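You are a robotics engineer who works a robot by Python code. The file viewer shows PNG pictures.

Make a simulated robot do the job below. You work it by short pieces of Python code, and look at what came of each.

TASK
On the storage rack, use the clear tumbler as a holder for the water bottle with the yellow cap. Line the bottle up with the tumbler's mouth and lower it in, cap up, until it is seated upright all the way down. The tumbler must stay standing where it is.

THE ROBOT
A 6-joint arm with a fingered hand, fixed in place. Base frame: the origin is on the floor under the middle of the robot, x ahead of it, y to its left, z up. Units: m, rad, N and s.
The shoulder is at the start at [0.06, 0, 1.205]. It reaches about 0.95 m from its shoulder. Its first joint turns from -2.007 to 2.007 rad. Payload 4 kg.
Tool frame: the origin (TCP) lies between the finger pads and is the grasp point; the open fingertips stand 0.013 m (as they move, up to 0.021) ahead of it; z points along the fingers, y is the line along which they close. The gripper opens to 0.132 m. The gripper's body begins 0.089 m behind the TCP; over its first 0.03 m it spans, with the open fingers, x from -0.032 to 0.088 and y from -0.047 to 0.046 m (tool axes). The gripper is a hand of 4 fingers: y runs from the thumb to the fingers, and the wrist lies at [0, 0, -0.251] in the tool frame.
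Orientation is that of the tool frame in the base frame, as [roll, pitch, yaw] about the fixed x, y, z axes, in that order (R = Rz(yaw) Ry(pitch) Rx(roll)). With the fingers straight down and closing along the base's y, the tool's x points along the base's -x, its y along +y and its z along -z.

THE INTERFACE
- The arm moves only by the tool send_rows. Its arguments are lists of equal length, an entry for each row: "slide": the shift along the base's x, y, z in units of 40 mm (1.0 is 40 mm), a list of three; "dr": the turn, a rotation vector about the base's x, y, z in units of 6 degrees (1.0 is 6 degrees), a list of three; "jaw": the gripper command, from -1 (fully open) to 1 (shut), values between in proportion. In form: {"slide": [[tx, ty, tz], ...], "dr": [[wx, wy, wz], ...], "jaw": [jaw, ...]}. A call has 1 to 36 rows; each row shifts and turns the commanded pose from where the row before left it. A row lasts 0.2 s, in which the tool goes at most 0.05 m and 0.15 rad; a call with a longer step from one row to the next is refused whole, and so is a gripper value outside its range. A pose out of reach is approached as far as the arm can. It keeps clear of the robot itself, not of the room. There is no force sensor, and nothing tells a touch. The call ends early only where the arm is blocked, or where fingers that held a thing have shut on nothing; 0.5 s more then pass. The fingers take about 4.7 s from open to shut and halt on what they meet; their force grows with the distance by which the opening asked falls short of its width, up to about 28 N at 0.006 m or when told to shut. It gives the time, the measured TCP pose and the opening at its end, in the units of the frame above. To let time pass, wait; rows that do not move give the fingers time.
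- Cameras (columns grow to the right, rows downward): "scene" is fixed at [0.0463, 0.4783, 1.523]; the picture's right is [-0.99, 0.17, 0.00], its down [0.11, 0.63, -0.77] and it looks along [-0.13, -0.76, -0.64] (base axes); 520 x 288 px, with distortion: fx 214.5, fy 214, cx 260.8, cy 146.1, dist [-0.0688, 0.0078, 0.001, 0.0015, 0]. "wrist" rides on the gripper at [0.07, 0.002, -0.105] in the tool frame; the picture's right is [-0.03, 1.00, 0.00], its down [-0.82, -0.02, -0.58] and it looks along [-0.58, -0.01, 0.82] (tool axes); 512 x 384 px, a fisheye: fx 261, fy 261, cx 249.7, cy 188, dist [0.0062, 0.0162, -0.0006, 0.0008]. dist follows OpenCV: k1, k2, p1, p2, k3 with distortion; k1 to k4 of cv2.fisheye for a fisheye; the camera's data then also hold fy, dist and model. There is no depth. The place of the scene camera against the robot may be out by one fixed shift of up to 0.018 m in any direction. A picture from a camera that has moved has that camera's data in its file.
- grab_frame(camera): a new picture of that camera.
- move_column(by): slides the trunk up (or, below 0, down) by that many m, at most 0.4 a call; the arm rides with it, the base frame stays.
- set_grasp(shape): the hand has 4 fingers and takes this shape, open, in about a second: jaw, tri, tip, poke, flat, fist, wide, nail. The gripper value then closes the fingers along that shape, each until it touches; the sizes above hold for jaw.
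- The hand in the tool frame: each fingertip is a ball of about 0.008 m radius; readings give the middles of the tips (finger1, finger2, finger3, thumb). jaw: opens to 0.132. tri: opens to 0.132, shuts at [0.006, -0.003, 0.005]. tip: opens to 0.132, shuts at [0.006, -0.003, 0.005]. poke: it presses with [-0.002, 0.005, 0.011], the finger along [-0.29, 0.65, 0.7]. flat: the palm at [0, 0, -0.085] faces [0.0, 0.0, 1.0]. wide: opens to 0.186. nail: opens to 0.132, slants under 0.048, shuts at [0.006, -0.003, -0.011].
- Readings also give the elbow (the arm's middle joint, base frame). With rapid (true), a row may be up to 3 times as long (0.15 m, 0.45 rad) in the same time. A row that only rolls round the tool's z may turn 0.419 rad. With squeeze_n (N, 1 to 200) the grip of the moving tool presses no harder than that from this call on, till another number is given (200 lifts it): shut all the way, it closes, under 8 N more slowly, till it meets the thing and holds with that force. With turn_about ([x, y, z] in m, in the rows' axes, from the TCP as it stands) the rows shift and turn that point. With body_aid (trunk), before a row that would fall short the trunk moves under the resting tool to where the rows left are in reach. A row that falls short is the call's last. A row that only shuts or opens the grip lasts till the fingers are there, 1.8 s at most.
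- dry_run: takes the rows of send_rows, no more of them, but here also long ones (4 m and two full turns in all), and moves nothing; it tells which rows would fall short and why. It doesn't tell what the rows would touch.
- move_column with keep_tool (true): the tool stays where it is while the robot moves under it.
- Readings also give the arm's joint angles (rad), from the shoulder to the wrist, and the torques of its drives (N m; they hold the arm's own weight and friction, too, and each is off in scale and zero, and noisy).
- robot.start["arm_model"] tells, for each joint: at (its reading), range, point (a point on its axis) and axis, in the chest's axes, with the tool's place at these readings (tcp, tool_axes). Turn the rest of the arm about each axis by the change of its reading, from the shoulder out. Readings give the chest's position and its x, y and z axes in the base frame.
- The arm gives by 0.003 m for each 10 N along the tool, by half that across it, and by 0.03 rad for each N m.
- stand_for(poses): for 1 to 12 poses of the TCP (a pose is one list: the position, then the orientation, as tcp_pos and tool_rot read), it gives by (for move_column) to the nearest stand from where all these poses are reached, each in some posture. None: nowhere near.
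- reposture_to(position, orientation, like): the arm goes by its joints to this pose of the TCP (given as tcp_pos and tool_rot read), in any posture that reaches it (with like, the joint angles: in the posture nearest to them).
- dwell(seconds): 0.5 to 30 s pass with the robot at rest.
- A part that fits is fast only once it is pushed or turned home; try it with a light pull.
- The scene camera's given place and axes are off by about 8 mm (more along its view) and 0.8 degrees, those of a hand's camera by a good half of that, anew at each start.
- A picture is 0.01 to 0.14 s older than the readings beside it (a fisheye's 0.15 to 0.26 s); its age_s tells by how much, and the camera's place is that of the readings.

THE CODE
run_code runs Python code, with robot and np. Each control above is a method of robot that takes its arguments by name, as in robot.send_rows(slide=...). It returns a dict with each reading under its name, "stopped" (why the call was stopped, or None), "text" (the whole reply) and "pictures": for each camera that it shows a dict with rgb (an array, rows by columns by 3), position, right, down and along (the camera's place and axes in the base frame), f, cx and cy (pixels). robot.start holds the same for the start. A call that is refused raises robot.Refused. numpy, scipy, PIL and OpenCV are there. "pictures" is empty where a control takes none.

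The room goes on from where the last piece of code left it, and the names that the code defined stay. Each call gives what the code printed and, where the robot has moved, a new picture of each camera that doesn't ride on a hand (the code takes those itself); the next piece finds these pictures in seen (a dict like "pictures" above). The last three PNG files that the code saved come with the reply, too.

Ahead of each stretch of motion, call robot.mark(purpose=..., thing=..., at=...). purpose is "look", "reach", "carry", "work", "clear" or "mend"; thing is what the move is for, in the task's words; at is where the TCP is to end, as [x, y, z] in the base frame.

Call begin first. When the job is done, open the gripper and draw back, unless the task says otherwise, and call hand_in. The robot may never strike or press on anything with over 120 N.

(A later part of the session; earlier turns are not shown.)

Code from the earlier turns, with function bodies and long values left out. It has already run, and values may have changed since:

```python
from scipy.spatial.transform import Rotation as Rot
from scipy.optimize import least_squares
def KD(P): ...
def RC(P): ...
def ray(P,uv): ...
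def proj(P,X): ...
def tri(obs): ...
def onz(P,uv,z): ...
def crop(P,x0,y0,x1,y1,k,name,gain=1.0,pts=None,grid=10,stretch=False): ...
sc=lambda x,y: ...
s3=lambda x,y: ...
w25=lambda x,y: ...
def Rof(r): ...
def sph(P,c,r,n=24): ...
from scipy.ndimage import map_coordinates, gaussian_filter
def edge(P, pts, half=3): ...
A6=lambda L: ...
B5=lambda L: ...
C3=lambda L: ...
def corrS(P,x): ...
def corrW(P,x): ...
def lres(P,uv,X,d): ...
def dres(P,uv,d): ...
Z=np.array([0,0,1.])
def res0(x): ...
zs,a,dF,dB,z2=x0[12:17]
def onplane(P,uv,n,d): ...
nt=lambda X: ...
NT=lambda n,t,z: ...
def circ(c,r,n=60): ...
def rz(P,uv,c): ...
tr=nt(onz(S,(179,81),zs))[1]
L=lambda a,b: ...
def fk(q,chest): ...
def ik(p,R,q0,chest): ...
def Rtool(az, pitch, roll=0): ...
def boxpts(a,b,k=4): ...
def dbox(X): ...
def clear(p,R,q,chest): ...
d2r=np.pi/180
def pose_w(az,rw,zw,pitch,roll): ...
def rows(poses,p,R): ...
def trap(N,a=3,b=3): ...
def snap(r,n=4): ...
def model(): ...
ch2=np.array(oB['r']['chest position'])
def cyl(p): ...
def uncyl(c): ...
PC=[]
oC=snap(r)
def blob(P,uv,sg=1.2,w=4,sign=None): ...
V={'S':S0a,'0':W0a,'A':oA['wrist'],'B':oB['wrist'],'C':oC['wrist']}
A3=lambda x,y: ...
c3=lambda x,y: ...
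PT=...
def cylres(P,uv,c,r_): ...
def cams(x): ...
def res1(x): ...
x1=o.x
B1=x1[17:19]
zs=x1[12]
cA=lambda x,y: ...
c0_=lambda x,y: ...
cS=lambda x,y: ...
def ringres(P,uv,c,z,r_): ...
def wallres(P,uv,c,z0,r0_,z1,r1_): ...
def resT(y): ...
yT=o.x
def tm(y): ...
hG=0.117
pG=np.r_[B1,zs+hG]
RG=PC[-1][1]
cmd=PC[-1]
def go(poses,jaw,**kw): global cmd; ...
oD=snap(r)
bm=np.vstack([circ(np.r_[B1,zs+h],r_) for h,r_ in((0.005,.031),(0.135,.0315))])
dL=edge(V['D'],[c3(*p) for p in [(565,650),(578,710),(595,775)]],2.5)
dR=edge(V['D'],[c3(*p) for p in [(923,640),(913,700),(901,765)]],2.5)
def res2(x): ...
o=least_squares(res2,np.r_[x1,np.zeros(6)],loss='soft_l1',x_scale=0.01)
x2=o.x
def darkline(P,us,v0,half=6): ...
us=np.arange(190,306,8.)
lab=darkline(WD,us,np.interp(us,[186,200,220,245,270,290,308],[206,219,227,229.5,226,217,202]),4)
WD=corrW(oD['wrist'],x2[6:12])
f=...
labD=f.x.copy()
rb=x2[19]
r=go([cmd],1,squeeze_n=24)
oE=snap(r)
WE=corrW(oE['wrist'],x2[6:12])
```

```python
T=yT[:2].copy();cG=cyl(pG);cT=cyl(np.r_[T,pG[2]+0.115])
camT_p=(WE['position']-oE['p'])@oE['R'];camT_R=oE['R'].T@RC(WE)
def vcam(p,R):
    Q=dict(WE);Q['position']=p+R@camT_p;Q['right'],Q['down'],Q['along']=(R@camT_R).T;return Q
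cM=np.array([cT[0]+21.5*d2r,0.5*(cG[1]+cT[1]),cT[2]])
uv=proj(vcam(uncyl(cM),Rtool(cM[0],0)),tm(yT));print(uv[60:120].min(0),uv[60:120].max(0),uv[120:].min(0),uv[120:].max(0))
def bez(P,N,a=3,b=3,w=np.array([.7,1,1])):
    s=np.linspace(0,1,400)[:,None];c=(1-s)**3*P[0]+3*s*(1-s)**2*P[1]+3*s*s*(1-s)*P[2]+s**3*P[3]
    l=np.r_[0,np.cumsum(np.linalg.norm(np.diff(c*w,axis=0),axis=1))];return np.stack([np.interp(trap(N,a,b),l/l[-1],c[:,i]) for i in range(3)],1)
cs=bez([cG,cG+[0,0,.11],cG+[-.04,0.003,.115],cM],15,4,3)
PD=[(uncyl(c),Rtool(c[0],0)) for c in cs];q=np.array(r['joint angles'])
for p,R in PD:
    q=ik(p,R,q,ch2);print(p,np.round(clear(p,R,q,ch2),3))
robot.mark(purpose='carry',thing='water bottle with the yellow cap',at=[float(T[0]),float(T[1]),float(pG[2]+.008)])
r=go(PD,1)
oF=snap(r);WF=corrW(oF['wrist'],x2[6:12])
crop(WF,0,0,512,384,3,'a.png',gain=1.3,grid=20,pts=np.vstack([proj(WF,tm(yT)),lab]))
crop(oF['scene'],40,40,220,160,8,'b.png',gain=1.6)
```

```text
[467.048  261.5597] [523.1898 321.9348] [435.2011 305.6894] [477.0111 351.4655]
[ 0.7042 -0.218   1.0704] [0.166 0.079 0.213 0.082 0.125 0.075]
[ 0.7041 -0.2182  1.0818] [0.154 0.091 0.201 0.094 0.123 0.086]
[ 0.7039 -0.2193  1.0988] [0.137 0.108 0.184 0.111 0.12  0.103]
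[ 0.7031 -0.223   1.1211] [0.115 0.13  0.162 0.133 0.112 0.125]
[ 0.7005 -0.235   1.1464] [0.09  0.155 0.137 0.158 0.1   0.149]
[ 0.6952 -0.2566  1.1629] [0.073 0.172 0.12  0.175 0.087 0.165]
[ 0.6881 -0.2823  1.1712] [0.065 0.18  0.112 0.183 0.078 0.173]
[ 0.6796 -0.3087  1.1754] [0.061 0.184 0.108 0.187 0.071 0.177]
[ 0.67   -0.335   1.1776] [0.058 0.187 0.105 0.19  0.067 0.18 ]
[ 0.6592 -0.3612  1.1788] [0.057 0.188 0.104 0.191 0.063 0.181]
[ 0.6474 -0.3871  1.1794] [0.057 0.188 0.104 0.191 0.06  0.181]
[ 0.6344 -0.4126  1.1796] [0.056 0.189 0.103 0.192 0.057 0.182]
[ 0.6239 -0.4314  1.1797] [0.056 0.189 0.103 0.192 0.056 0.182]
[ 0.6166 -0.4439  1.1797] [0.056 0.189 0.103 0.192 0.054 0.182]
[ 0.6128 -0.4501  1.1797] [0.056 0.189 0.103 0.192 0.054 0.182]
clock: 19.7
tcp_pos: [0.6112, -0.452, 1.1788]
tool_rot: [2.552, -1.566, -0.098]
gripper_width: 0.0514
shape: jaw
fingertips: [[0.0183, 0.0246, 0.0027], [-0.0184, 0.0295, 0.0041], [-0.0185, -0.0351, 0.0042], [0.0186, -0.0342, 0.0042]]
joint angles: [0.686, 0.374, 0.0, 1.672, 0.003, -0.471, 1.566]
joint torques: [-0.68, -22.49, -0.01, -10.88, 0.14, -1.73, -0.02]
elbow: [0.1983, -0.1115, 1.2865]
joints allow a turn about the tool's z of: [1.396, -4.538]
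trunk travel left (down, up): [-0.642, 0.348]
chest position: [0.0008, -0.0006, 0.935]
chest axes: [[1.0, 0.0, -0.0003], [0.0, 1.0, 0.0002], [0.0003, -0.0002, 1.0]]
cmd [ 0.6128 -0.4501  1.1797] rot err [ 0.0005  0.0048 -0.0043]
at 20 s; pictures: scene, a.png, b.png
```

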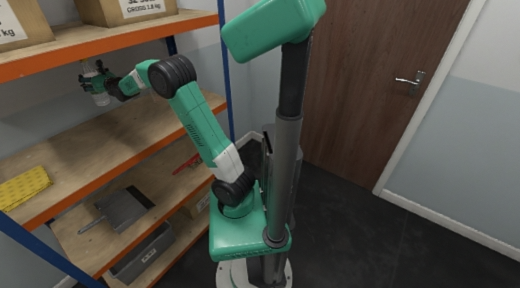

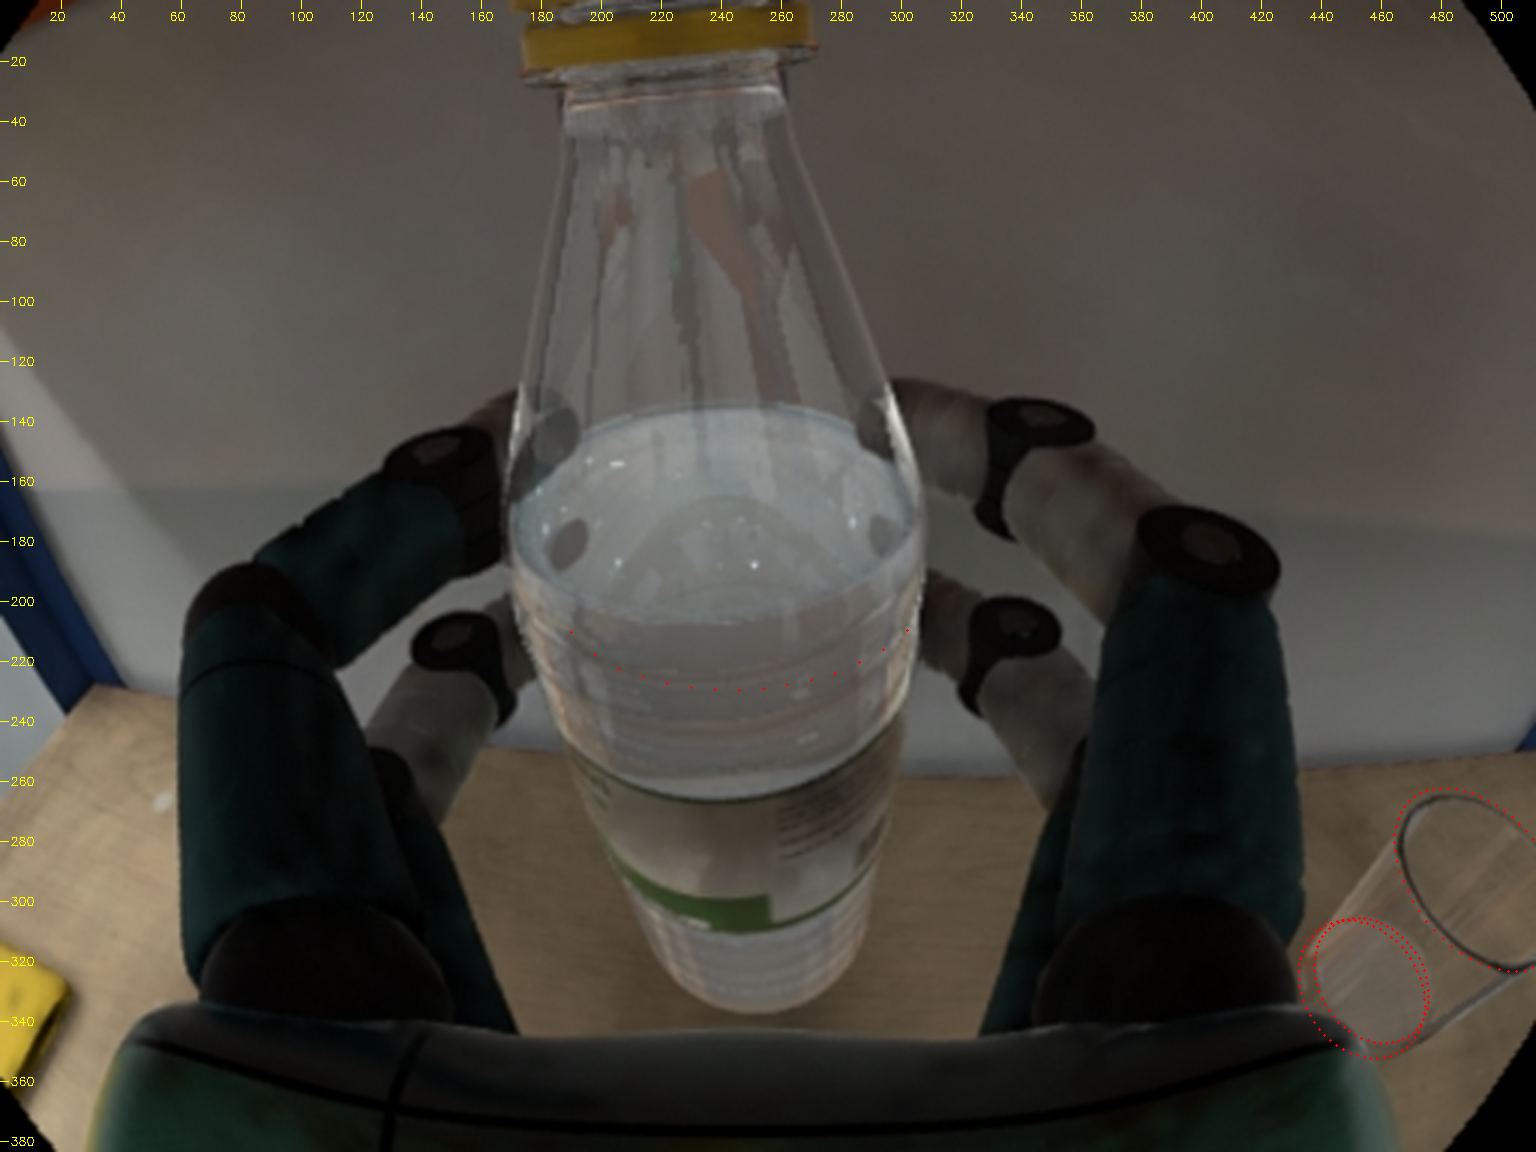

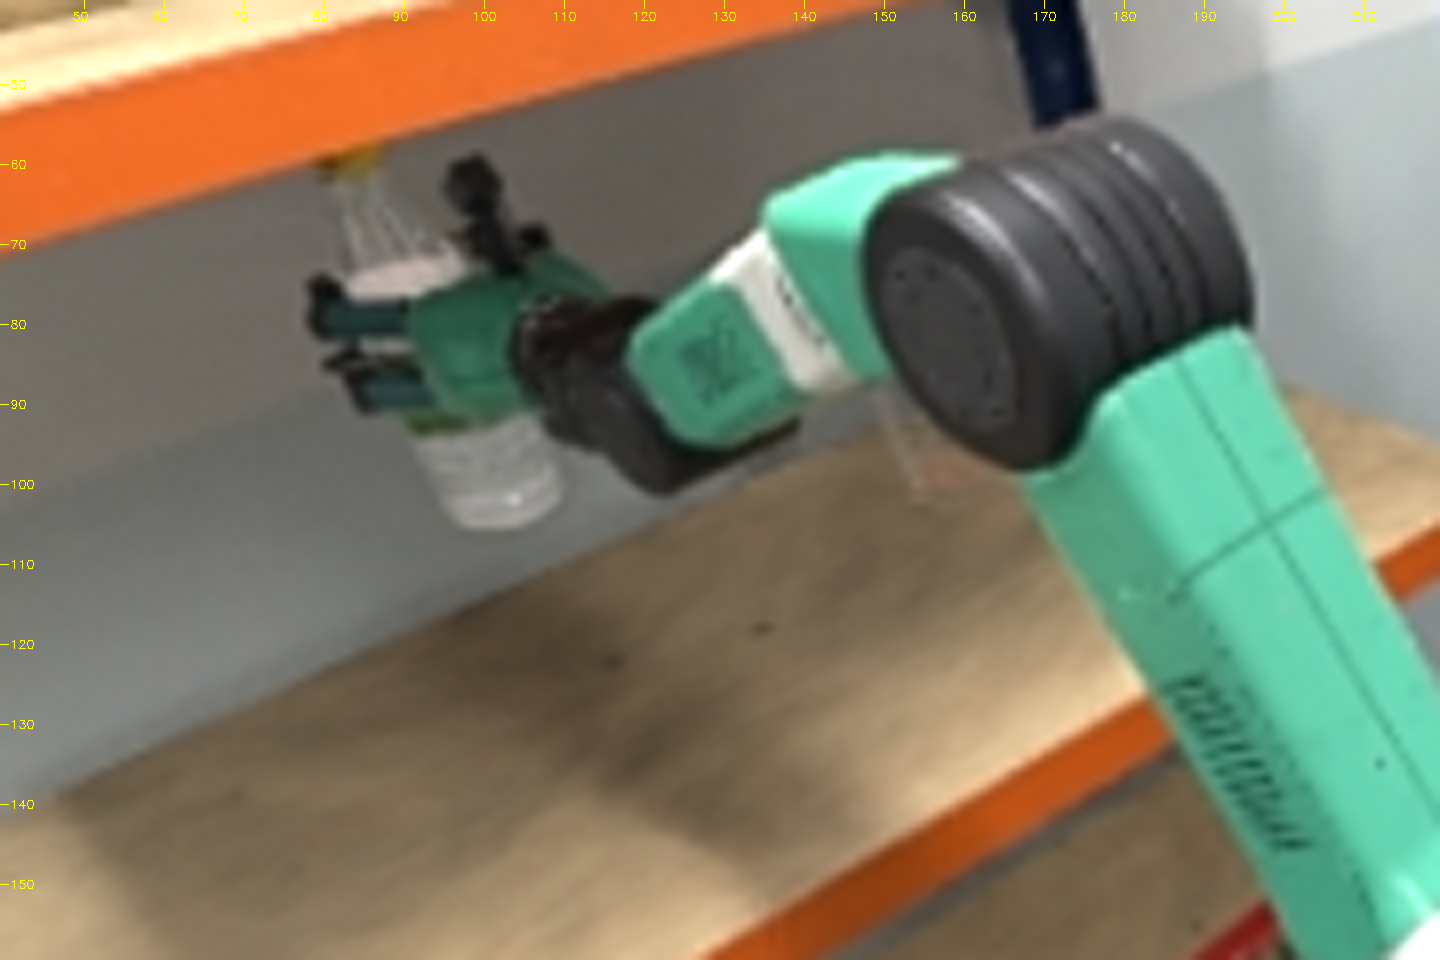

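```python
oF2=snap(r);WF2=corrW(oF2['wrist'],x2[6:12])
us=np.arange(196,296,8.);labF=darkline(WF,us,np.interp(us,[190,200,220,240,265,285,297],[250,257,265,266.5,262,252,241]),4)
labF2=darkline(WF2,us,labF[:,1],4);print(np.round(labF2-labF,1)[:,1])
crop(WD,160,0,330,345,4,'a.png',stretch=True)
crop(WF2,160,0,330,345,4,'b.png',stretch=True)
crop(WF2,425,250,512,360,10,'c.png',stretch=True)
```

```text
[ 0.1 -0.  -0.1  0.  -0.1  0.   0.   0.   0.  -0.1 -0.1 -0.  -0. ]
at 20 s; pictures: a.png, b.png, c.png
```

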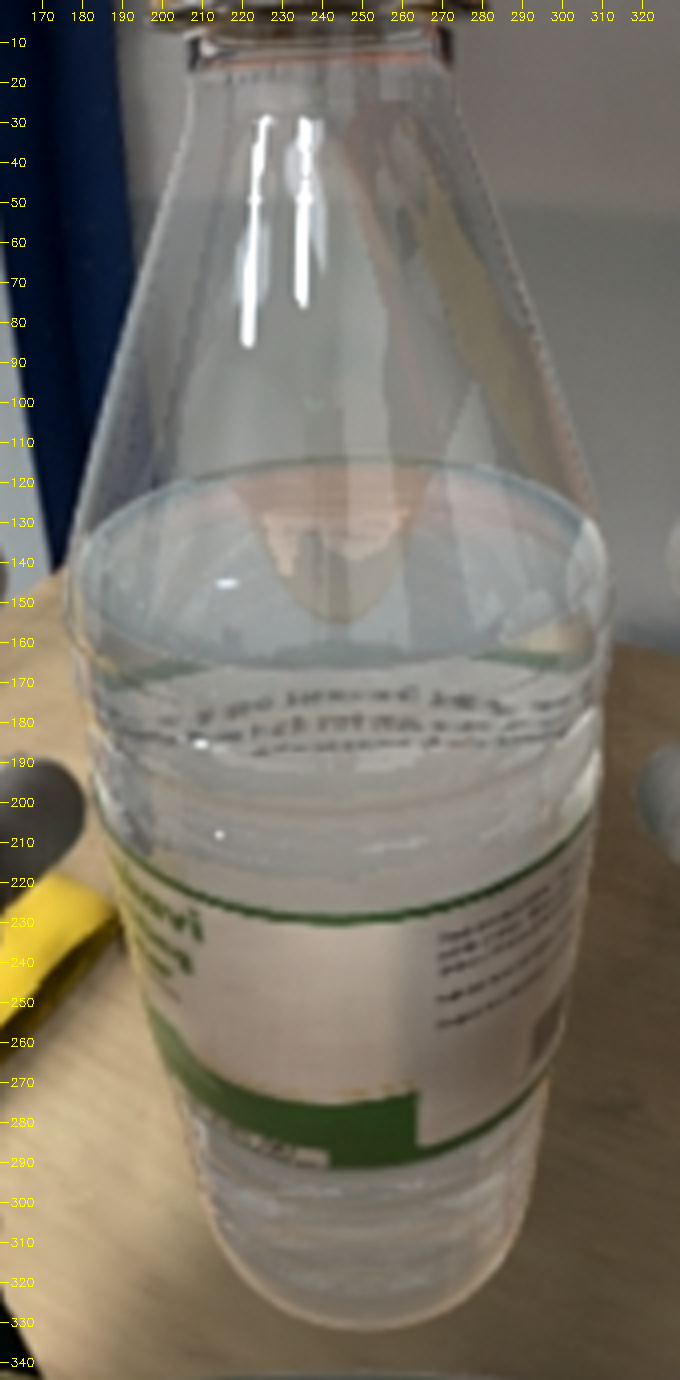

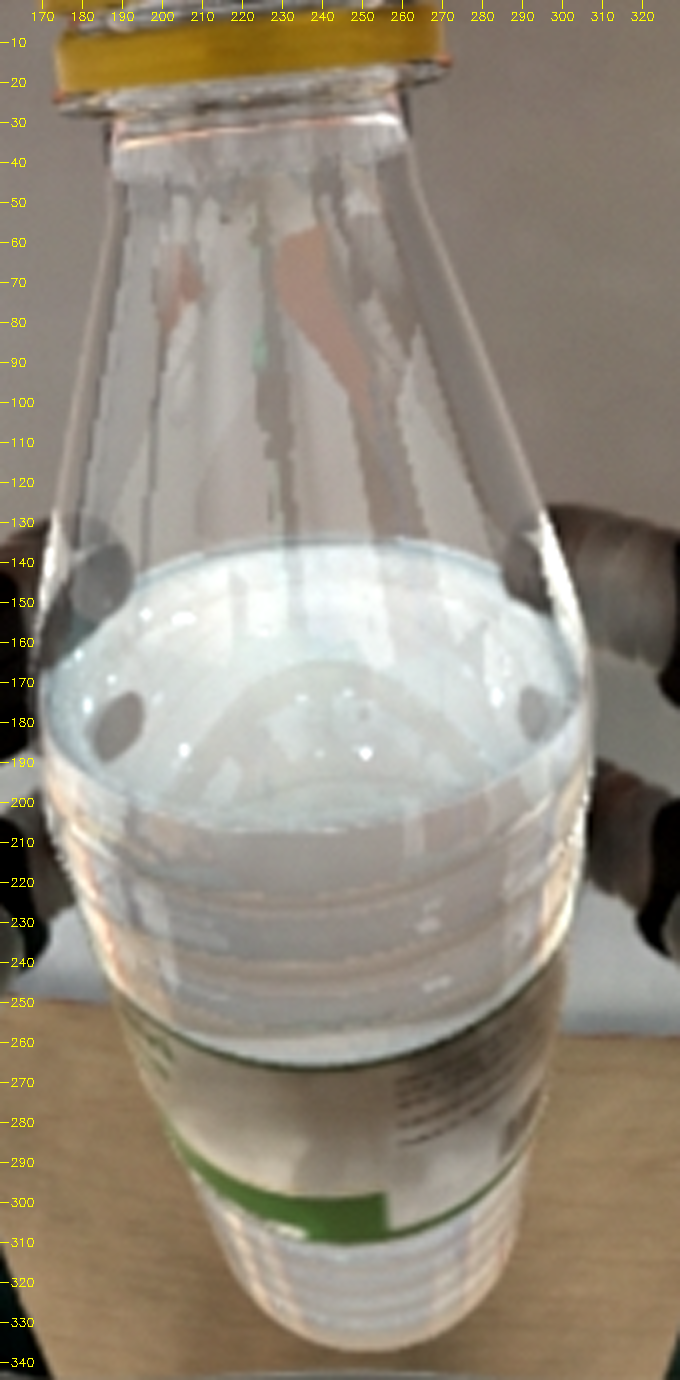

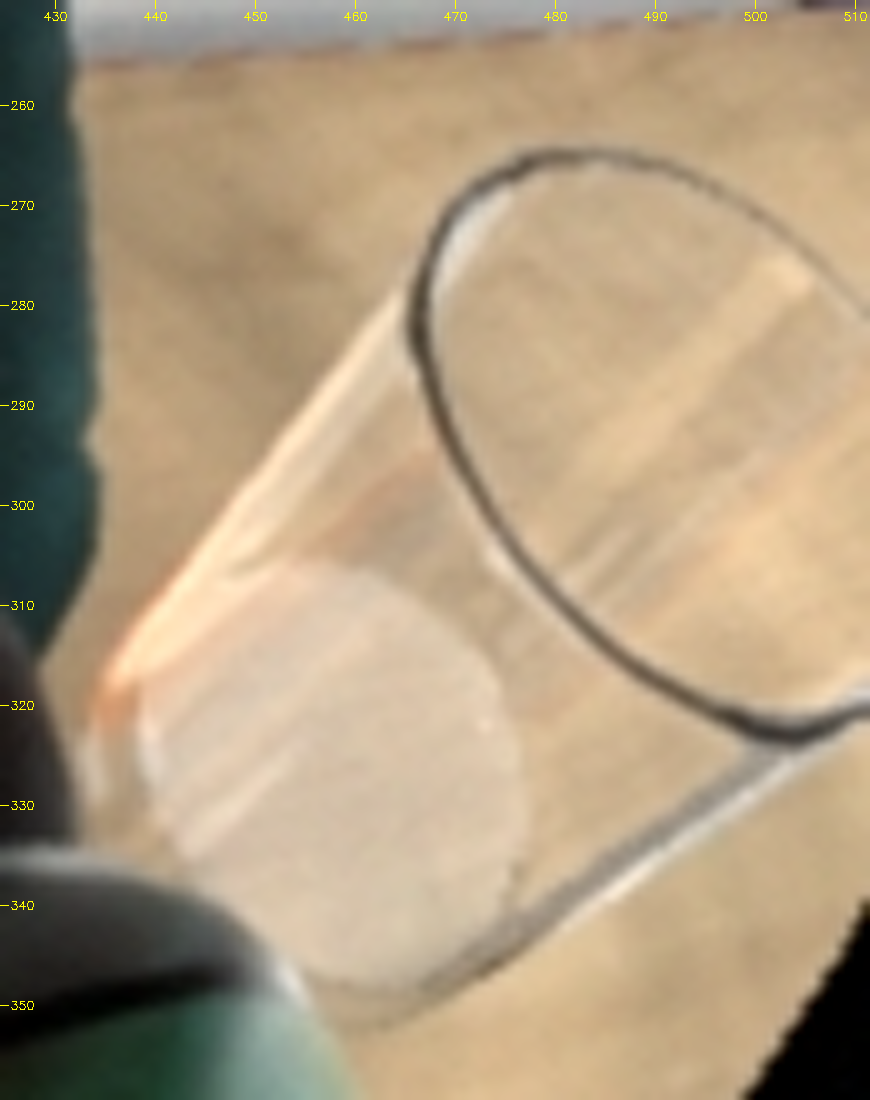

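```python
k4=lambda x,y:((x+.5)/4-.5+160,(y+.5)/4-.5)
WCc=corrW(oC['wrist'],x2[6:12]);WCc=cams(x2)['C']
def arc(P,us,ku,kv,half=2): return edge(P,np.c_[us,np.interp(us,ku,kv)],half)
def edge_s(P,pts,half=2,sign=1,ch=None,along=2):
    im=P['rgb'].astype(float);im=im.mean(2) if ch is None else im[...,ch];pts=np.array(pts,float);out=[]
    for i,p in enumerate(pts):
        t=pts[min(i+1,len(pts)-1)]-pts[max(i-1,0)];t/=np.linalg.norm(t);n=np.array([-t[1],t[0]]);ss=np.arange(-half,half+.01,.1);prof=0
        for a in np.linspace(-along,along,5):
            q=p+a*t+ss[:,None]*n;prof=prof+map_coordinates(im,[q[:,1],q[:,0]],order=3,mode='nearest')
        out.append(p+ss[np.argmax(sign*np.gradient(prof))]*n)
    return np.array(out)
FD={'r1':lab,'r2':edge_s(WD,[k4(*p) for p in [(215,1125),(270,1153),(320,1165),(370,1167),(420,1160),(470,1142),(520,1108)]],2,1,0),
 'bot':edge_s(WD,[k4(*p) for p in [(235,1270),(270,1303),(310,1323),(360,1332),(410,1325),(455,1303),(492,1272)]],2,-1),
 'cone':np.vstack([edge_s(WD,[k4(*p) for p in [(167,200),(140,280),(114,360),(92,440)]],2,-1),edge_s(WD,[k4(*p) for p in [(492,200),(521,280),(550,360),(578,440)]],2,1)]),
 'cyl':np.vstack([dL,dR]),'neck':np.array([k4(187,55),k4(455,48)])}
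FC={'flange':np.array([(218.7,10),(267.7,8.6)])}
FF={'r1':labF2,'r2':edge_s(WF2,[k4(*p) for p in [(205,1195),(250,1225),(300,1241),(350,1246),(400,1238),(450,1217),(495,1185)]],2,1,0),
 'bot':edge_s(WF2,[k4(*p) for p in [(255,1300),(290,1330),(330,1346),(375,1351),(420,1343),(455,1323),(485,1297)]],2,-1),
 'cone':np.vstack([edge_s(WF2,[k4(*p) for p in [(99,240),(84,320),(71,400),(57,480)]],2,-1),edge_s(WF2,[k4(*p) for p in [(447,240),(479,320),(509,400),(538,480)]],2,1)]),
 'cyl':np.vstack([edge(WF2,[k4(*p) for p in [(120,1010),(131,1045),(148,1090)]],2),edge(WF2,[k4(*p) for p in [(568,965),(565,990),(561,1020)]],2)]),
 'flange':np.array([k4(52,99),k4(452,62)])}
def bcam(P,pose):
    # camera expressed in the bottle's frame (origin at the base centre)
    Rb=Rot.from_rotvec([pose[3],pose[4],0]).as_matrix();Q=dict(P);Q['position']=(P['position']-pose[:3])@Rb;Q['right'],Q['down'],Q['along']=(Rb.T@RC(P)).T;return Q
O2=np.zeros(2)
def bres(P,F,pose,m):
    Q=bcam(P,pose);r=[]
    if 'r1' in F:r.append(ringres(Q,F['r1'],O2,m[0],rb))
    if 'r2' in F:r.append(ringres(Q,F['r2'],O2,m[1],rb))
    if 'bot' in F:r.append(ringres(Q,F['bot'],O2,m[2],m[3]))
    if 'cone' in F:r.append(wallres(Q,F['cone'],O2,0.15,m[4],0.18,m[5]))
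    if 'cyl' in F:r.append(cylres(Q,F['cyl'],O2,rb)*.5)
    if 'flange' in F:
        for uv in F['flange']:
            a,h=rz(Q,uv,O2);r.append(np.array([abs(a)-m[6],h+zs-m[7]])*261/np.hypot(*Q['position'][:2])*.7)
    return np.concatenate(r)
poseD=np.r_[labD[:2],zs,0,0]
f=least_squares(lambda m:np.r_[bres(WD,FD,poseD,m),bres(WCc,FC,poseD,m)],[.111,.06,.005,.03,.026,.015,.017,.198],x_scale=.01,diff_step=1e-4);mB=f.x;print(mB,np.round(f.fun,1))
def fitb(P,F,o):
    b=np.r_[o['p']-Z*.125,0,0]
    f=least_squares(lambda d:bres(P,F,b+(d-1)*.1,mB),np.ones(5),diff_step=1e-4);ps=b+(f.x-1)*.1
    ax=Rot.from_rotvec([ps[3],ps[4],0]).apply(Z)
    print(np.round(f.fun,1));print('base',ps[:3],'axis',ax,'sd',.03*np.sqrt(np.diag(np.linalg.inv(f.jac.T@f.jac))));print('in tool: base',(ps[:3]-o['p'])@o['R'],'axis',ax@o['R']);return ps,(ps[:3]-o['p'])@o['R'],ax@o['R']
psF,bT,aT=fitb(WF2,FF,oF2)
def bmodel(ps):
    Rb=Rot.from_rotvec([ps[3],ps[4],0]).as_matrix();return np.vstack([circ([0,0,h],r_) for h,r_ in((mB[0],rb),(mB[1],rb),(mB[2],mB[3]),(mB[7],mB[6]))])@Rb.T+ps[:3]
SF=corrS(oF2['scene'],x2[:6])
crop(SF,65,45,135,115,14,'a.png',stretch=True,pts=proj(SF,bmodel(psF)))
C=cams(x2);crop(C['S'],20,100,90,170,14,'b.png',stretch=True,pts=proj(C['S'],bmodel(poseD)))
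k10=lambda x,y:((x+.5)/10-.5+425,(y+.5)/10-.5+250)
C['F']=WF2
rimF=[k10(*p) for p in [(418,315),(440,228),(500,175),(580,156),(680,176),(780,230),(850,298),(438,415),(490,525),(570,620),(660,686),(730,720),(790,733),(850,714)]]
floorF=[k10(*p) for p in [(138,730),(165,825),(340,567),(430,608),(495,680),(525,770),(522,860),(350,993)]]
wallF=[k10(*p) for p in [(385,305),(290,425),(190,555),(110,665),(830,750),(680,857),(530,955)]]
def resT2(y):
    c=y[:2];zf,rf,H,rr,rb_=y[2:]
    return np.r_[resT(y)*.5,ringres(WF2,rimF,c,zs+H,rr-.0015),ringres(WF2,floorF,c,zs+zf,rf),wallres(WF2,wallF,c,zs,rb_,zs+H,rr)]
o=least_squares(resT2,yT,x_scale=.01,diff_step=1e-4);yT2=o.x;print(yT2,np.round(o.fun,1))
```

```text
[0.1109 0.0623 0.0006 0.0306 0.0268 0.0154 0.0162 0.1962] [-0.2  0.   0.2  0.   0.2  0.1 -0.3  0.  -0.2 -0.3  0.  -0.  -0.   0.
  0.4 -2.6  0.8  0.9  0.2  0.  -0.1  0.2 -0.2 -0.3 -0.2  0.   0.1  0.2
  0.3  0.4  0.5  0.6  0.9 -0.4 -0.6 -0.7 -0.6 -0.3  0.3  0.1  0.1  0.2
 -0.5  0.1  0.  -0.1 -0. ]
[-0.4 -0.3 -0.   0.4  0.4  0.7  0.6  0.6  0.5  0.6  0.3 -0.1 -0.7 -1.7
 -1.4  1.2  0.6  0.3 -0.1 -0.6 -0.3 -0.1  0.3  0.4  0.3 -0.  -0.6  0.1
 -0.6 -1.  -1.3  0.  -0.6 -1.2 -1.5 -1.5 -0.4 -0.6 -1.3 -1.1 -1.2 -1.
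  2.5 -0.8  2.2]
base [ 0.6122 -0.454   1.0557] axis [-0.0538  0.0888  0.9946] sd [0.0001 0.0001 0.0001 0.0008 0.0009]
in tool: base [-0.1231  0.0006  0.0025] axis [ 0.9943 -0.0318 -0.1019]
[ 0.4245 -0.6481  0.0109  0.0328  0.0914  0.041   0.0349] [ 0.1 -0.2 -0.3 -0.2 -0.2 -0.2 -0.4 -0.2  0.1  0.2  0.6 -0.4 -0.2 -0.2
 -0.1  0.2  0.   0.4  0.1 -0.1 -0.2  0.   0.2  0.1 -0.1  0.2  0.2  0.2
  0.5  0.3 -0.4 -0.1 -0.1  0.5  0.6  0.4 -0.3 -0.2 -0.   0.4  0.3  0.2
  0.1 -0.1 -0.3  0.1  0.4 -0.6 -0.  -0.5 -0.2  0.5  0.7  0.  -0.5  0.6
 -0.7  0.   0.1 -0.5 -0.5  0.   0.4]
at 20 s; pictures: a.png, b.png
```

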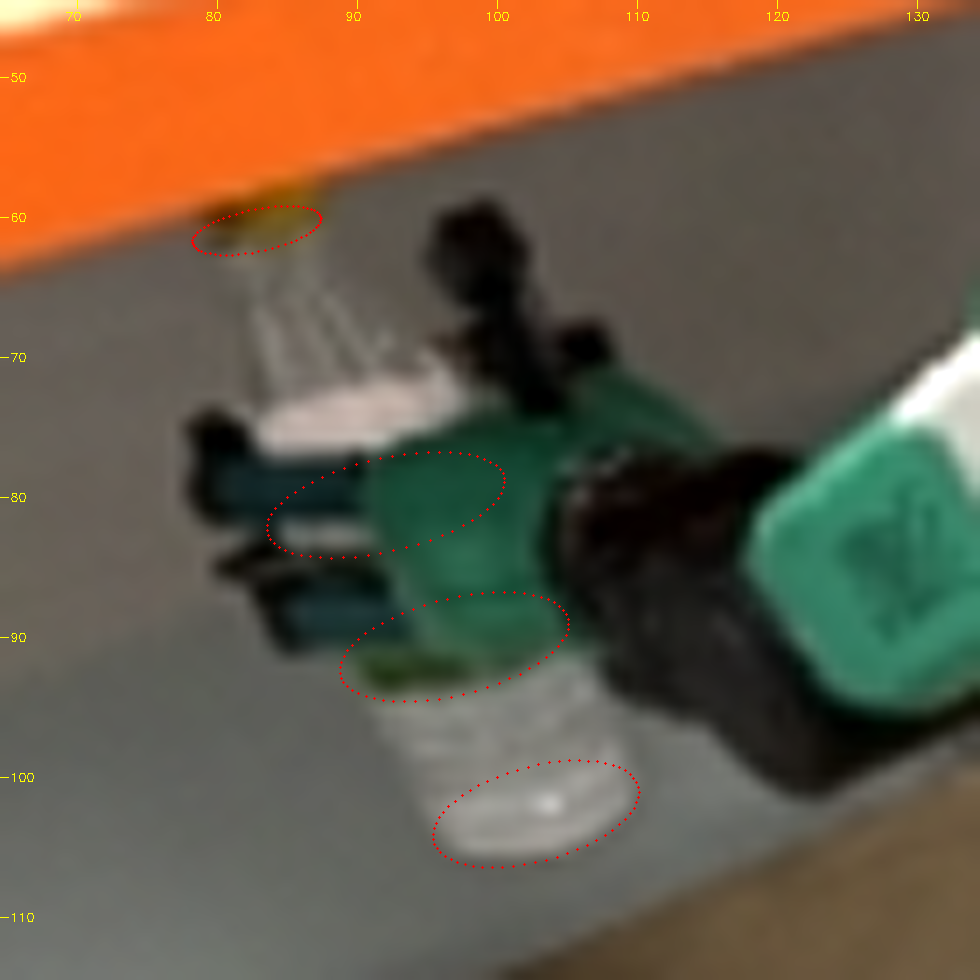

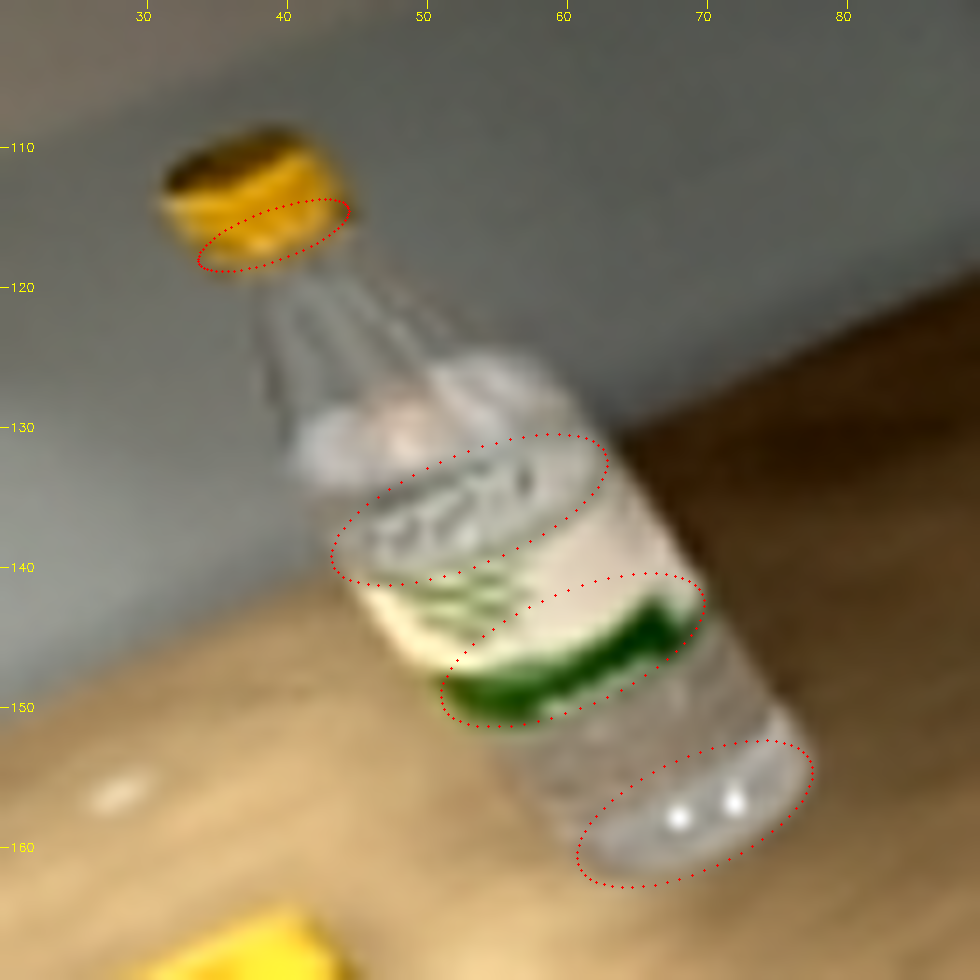

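```python
FF['neck']=np.array([k4(103,143),k4(412,113)])
QD=bcam(WD,poseD);nk=np.array([rz(QD,uv,O2) for uv in FD['neck']]);nk[:,1]+=zs;print(nk);rN=np.abs(nk[:,0]).mean();hN=nk[:,1].mean();oN=nk[:,0].mean()
def bres2(P,F,pose):
    Q=bcam(P,pose);m=mB;r=[]
    for k,w in(('r1',.12),('r2',.25),('bot',1.),('cone',.25),('cyl',.3),('flange',1.)):
        if k in F:r.append(w*bres(P,{k:F[k]},pose,m))
    for uv in F.get('neck',[]):
        a,h=rz(Q,uv,O2);r.append(np.array([abs(a-oN)-rN,.5*(h+zs-hN)])*261/np.hypot(*Q['position'][:2]))
    return np.concatenate(r)
def fitb(P,F,o):
    b=np.r_[o['p']-Z*.125,0,0]
    f=least_squares(lambda d:bres2(P,F,b+(d-1)*.1),np.ones(5),diff_step=1e-4);ps=b+(f.x-1)*.1
    ax=Rot.from_rotvec([ps[3],ps[4],0]).apply(Z)
    print(np.round(f.fun,1));print('base',ps[:3],'axis',ax);print('in tool: base',(ps[:3]-o['p'])@o['R'],'axis',ax@o['R']);return ps,(ps[:3]-o['p'])@o['R'],ax@o['R']
psF,bT,aT=fitb(WF2,FF,oF2)
def align(a,b):
    v=np.cross(a,b);return Rot.from_rotvec(v/np.linalg.norm(v)*np.arctan2(np.linalg.norm(v),a@b)).as_matrix()
T=yT2[:2].copy();zRim=zs+yT2[4]
azT=cyl(np.r_[T,0])[0];Rc=align(aT,np.array([1.,0,0]));RH=Rtool(azT,0)@Rc
pH=np.r_[T,zRim+0.021]-RH@bT+np.array([.0012,.0012,.0008])
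c0=cyl(cmd[0]);c1=cyl(pH);PE=[];q=np.array(r['joint angles'])
for s in trap(12,3,4):
    e=1-(1-s)**2;c=c0+(c1-c0)*np.array([s,s,e]);PE.append((uncyl(c),Rtool(c0[0]+(azT-c0[0])*s,0)@Rot.from_rotvec(Rot.from_matrix(Rc).as_rotvec()*e).as_matrix()))
    q=ik(*PE[-1],q,ch2);print(PE[-1][0],np.round(q,2),np.round(clear(*PE[-1],q,ch2),3))
sl,dr=rows(PE+[(pH-Z*.1,RH)],*cmd);print(robot.dry_run(slide=sl,dr=dr,jaw=[1]*len(sl))['text'])
print('right front post',NT(dF,tr,0),cyl(NT(dF,tr,0)))
```

```text
[[ 0.013   0.192 ]
 [-0.0126  0.1918]]
[ 0.2  0.3  0.3  0.4  0.4  0.4  0.4  0.4  0.4  0.4  0.4  0.3  0.2 -0.3
 -0.1  0.6  0.4  0.4  0.2  0.1 -0.5 -0.3  0.1  0.4  0.2 -0.1 -0.6  0.
 -0.2 -0.3 -0.4 -0.3 -0.4 -0.6 -0.6 -0.4 -0.1 -0.1 -0.4 -0.3 -0.3  0.
  0.4 -0.6  0.2 -0.8  0.1 -0.1  0.1]
base [ 0.6119 -0.4536  1.0565] axis [-0.0464  0.0817  0.9956]
in tool: base [-0.1223  0.0005  0.002 ] axis [ 0.9953 -0.0311 -0.0917]
[ 0.6087 -0.4569  1.1799] [ 0.69  0.37  0.    1.66 -0.   -0.46  1.57] [0.055 0.189 0.102 0.193 0.053 0.183]
[ 0.6002 -0.4705  1.1802] [ 0.72  0.38  0.    1.65 -0.   -0.44  1.58] [0.054 0.191 0.099 0.195 0.05  0.186]
[ 0.5867 -0.4906  1.1807] [ 0.75  0.38  0.    1.63 -0.   -0.41  1.58] [0.051 0.193 0.095 0.197 0.047 0.19 ]
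[ 0.5677 -0.5168  1.1813] [ 0.8   0.39  0.    1.6  -0.01 -0.37  1.59] [0.048 0.195 0.09  0.2   0.043 0.195]
[ 0.5474 -0.5423  1.1818] [ 0.84  0.4  -0.    1.57 -0.01 -0.34  1.6 ] [0.046 0.196 0.086 0.203 0.04  0.199]
[ 0.5257 -0.567   1.1821] [ 0.88  0.41  0.    1.54 -0.01 -0.31  1.61] [0.044 0.198 0.083 0.205 0.037 0.202]
[ 0.5029 -0.5908  1.1824] [ 0.93  0.42 -0.    1.51 -0.02 -0.28  1.61] [0.042 0.199 0.08  0.206 0.036 0.205]
[ 0.4789 -0.6137  1.1827] [ 0.97  0.43 -0.    1.49 -0.02 -0.26  1.62] [0.041 0.2   0.079 0.208 0.035 0.206]
[ 0.4588 -0.6313  1.1828] [ 1.01  0.44 -0.    1.47 -0.02 -0.25  1.62] [0.041 0.2   0.078 0.208 0.035 0.207]
[ 0.4432 -0.6441  1.1828] [ 1.04  0.45 -0.    1.46 -0.02 -0.24  1.62] [0.04  0.201 0.077 0.208 0.035 0.208]
[ 0.4327 -0.6524  1.1828] [ 1.05  0.45 -0.    1.45 -0.03 -0.24  1.63] [0.04  0.201 0.077 0.209 0.035 0.208]
[ 0.4273 -0.6565  1.1828] [ 1.06  0.46 -0.    1.44 -0.03 -0.24  1.63] [0.04  0.201 0.077 0.209 0.036 0.208]
every row is in reach
fingertips at the last pose, as now bent (base frame): [[0.407, -0.674, 1.099], [0.403, -0.673, 1.063], [0.459, -0.642, 1.065], [0.459, -0.646, 1.102]]
right front post [ 0.0461 -0.5943  0.    ] [-1.5942  0.5945  0.    ]
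at 20 s; pictures: scene
```

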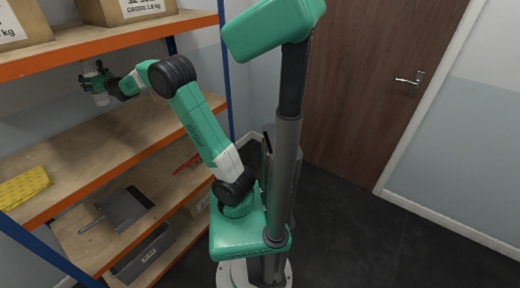

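```python
pSeat=np.r_[T,zs+yT2[2]]-RH@bT
robot.mark(purpose='carry',thing='water bottle with the yellow cap',at=pSeat.tolist())
r=go(PE,1)
oG=snap(r);WG=corrW(oG['wrist'],x2[6:12]);SG=corrS(oG['scene'],x2[:6])
allF=np.vstack(list(FF.values()))
crop(WG,160,0,330,350,4,'a.png',stretch=True,pts=allF)
crop(WG,175,250,335,350,9,'b.png',stretch=True,pts=proj(WG,circ(np.r_[T,zRim],yT2[5]-.0015)))
crop(SG,120,40,200,115,13,'c.png',stretch=True)
```

```text
clock: 22.9
tcp_pos: [0.4256, -0.6571, 1.1807]
tool_rot: [-2.763, -1.468, -1.435]
gripper_width: 0.051
shape: jaw
fingertips: [[0.0183, 0.0246, 0.0027], [-0.0184, 0.0295, 0.0041], [-0.0185, -0.0351, 0.0042], [0.0186, -0.0342, 0.0042]]
joint angles: [1.066, 0.459, 0.0, 1.443, -0.04, -0.239, 1.646]
joint torques: [0.32, -24.64, -0.1, -11.26, 0.01, -1.76, 0.05]
elbow: [0.1618, -0.1814, 1.2673]
joints allow a turn about the tool's z of: [1.396, -4.712]
trunk travel left (down, up): [-0.642, 0.348]
chest position: [0.0008, -0.0007, 0.935]
chest axes: [[1.0, 0.0, -0.0002], [0.0, 1.0, 0.0003], [0.0002, -0.0003, 1.0]]
cmd [ 0.4273 -0.6565  1.1828] rot err [ 0.0066 -0.0042  0.0018]
at 23 s; pictures: scene, a.png, b.png, c.png
```

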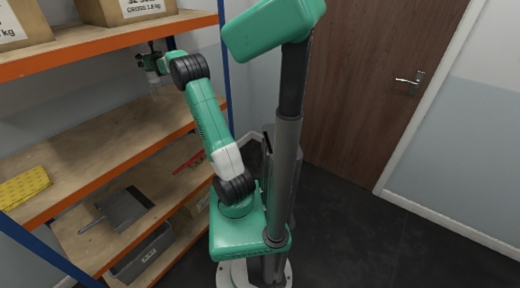

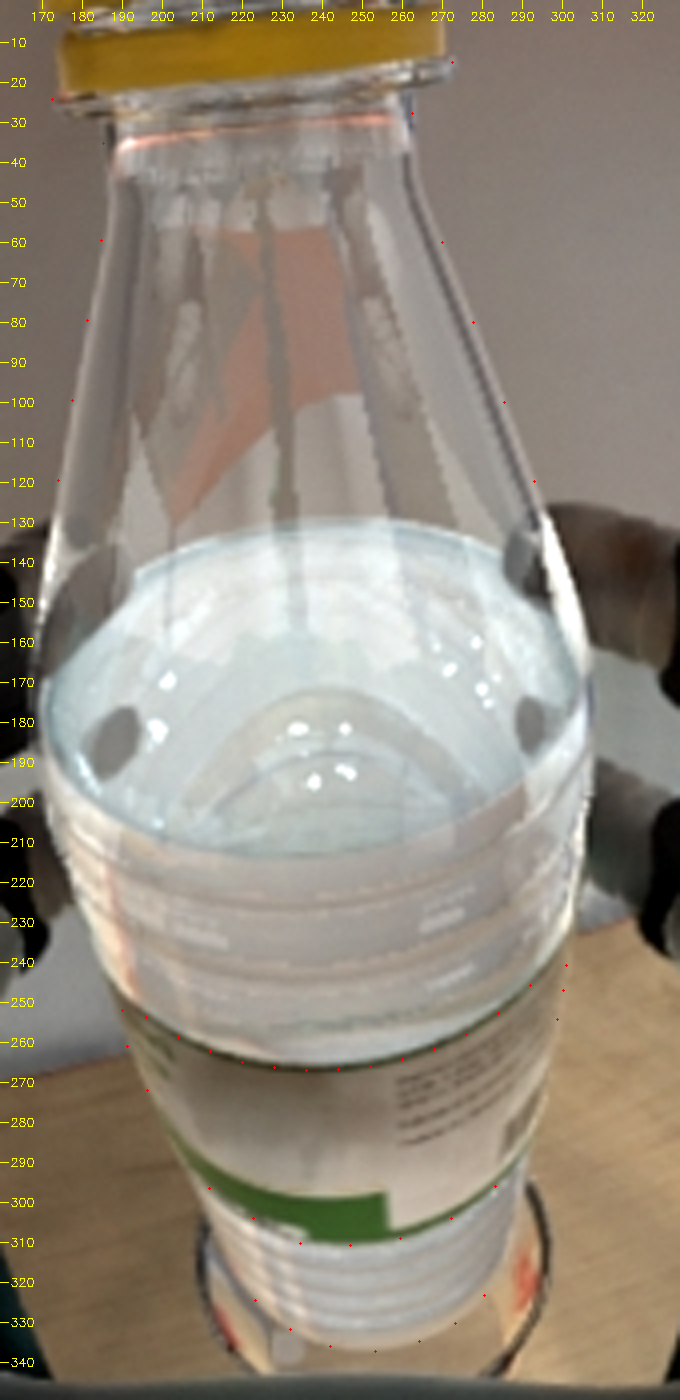

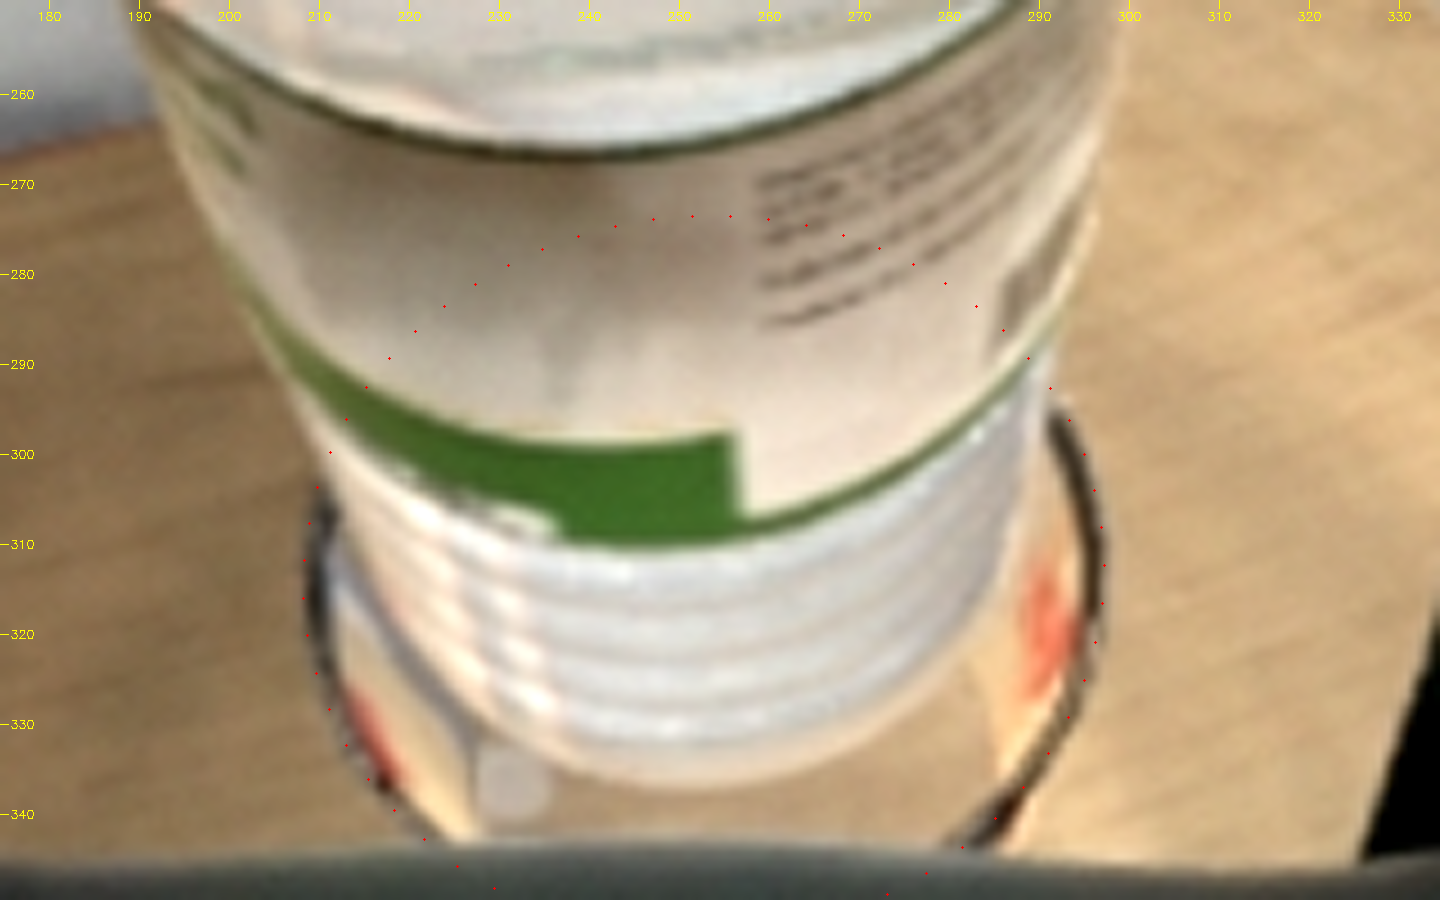

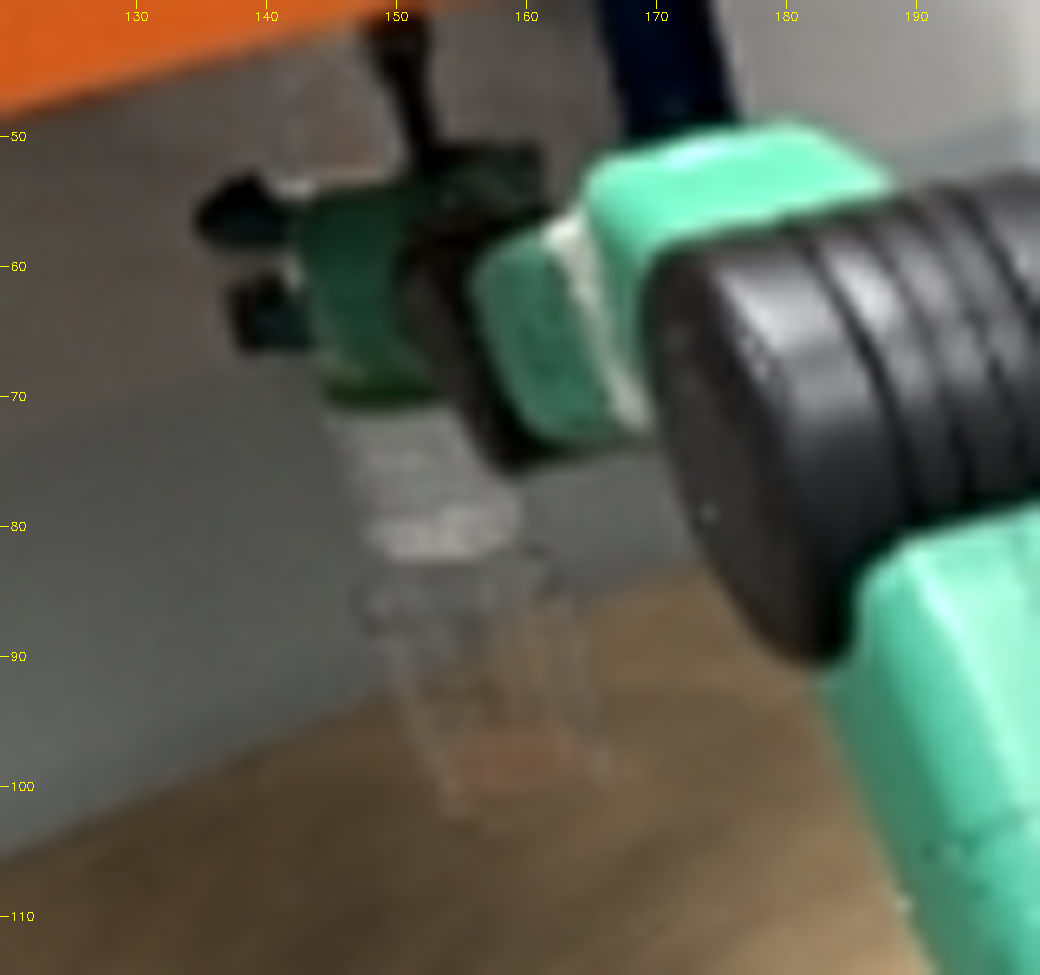

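```python
k9=lambda x,y:((x+.5)/9-.5+175,(y+.5)/9-.5+250)
rimG=[k9(*p) for p in [(326,510),(316,590),(327,670),(352,730),(384,782),(422,825),(1058,420),(1083,480),(1094,560),(1089,630),(1067,708),(1035,770),(1000,815),(965,842)]]
f=least_squares(lambda y:ringres(WG,rimG,y[:2],zRim,y[2]),np.r_[T,.039],diff_step=1e-4);print('z fixed',f.x,np.round(f.fun,1));TG=f.x[:2]
f=least_squares(lambda y:np.r_[ringres(WG,rimG,y[:2],y[3],y[2]),ringres(WF2,rimF,y[:2],y[3],y[2])],np.r_[T,.039,zRim],diff_step=1e-4);print('two views',f.x,np.round(f.fun,1));rimfit=f.x
bG=oG['p']+oG['R']@bT;aG=oG['R']@aT;print('base',bG,'axis',aG,'T',T,zRim)
psG=np.r_[bG,-aG[1],aG[0]]
crop(SG,135,60,180,110,20,'a.png',stretch=True,grid=5,pts=proj(SG,np.vstack([bmodel(psG),tm(yT2)])))
```

```text
z fixed [ 0.4237 -0.6475  0.0384] [ 0.1  0.2  0.1 -0.2 -0.2 -0.2  0.1  0.1 -0.3 -0.3 -0.1  0.2  0.4  0. ]
two views [ 0.4245 -0.6485  0.039   1.0383] [-0.6 -0.4 -0.2 -0.3 -0.2 -0.1 -0.7 -0.6 -0.7 -0.5 -0.1  0.4  0.7  0.4
  0.7  0.6  0.1  0.3  0.5  1.   0.9  0.2  0.1 -0.1 -0.2  0.3  0.7 -0.1]
base [ 0.4245 -0.6466  1.0589] axis [-0.0042 -0.0066  1.    ] T [ 0.4245 -0.6481] 1.0391464139230444
at 23 s; pictures: a.png
```

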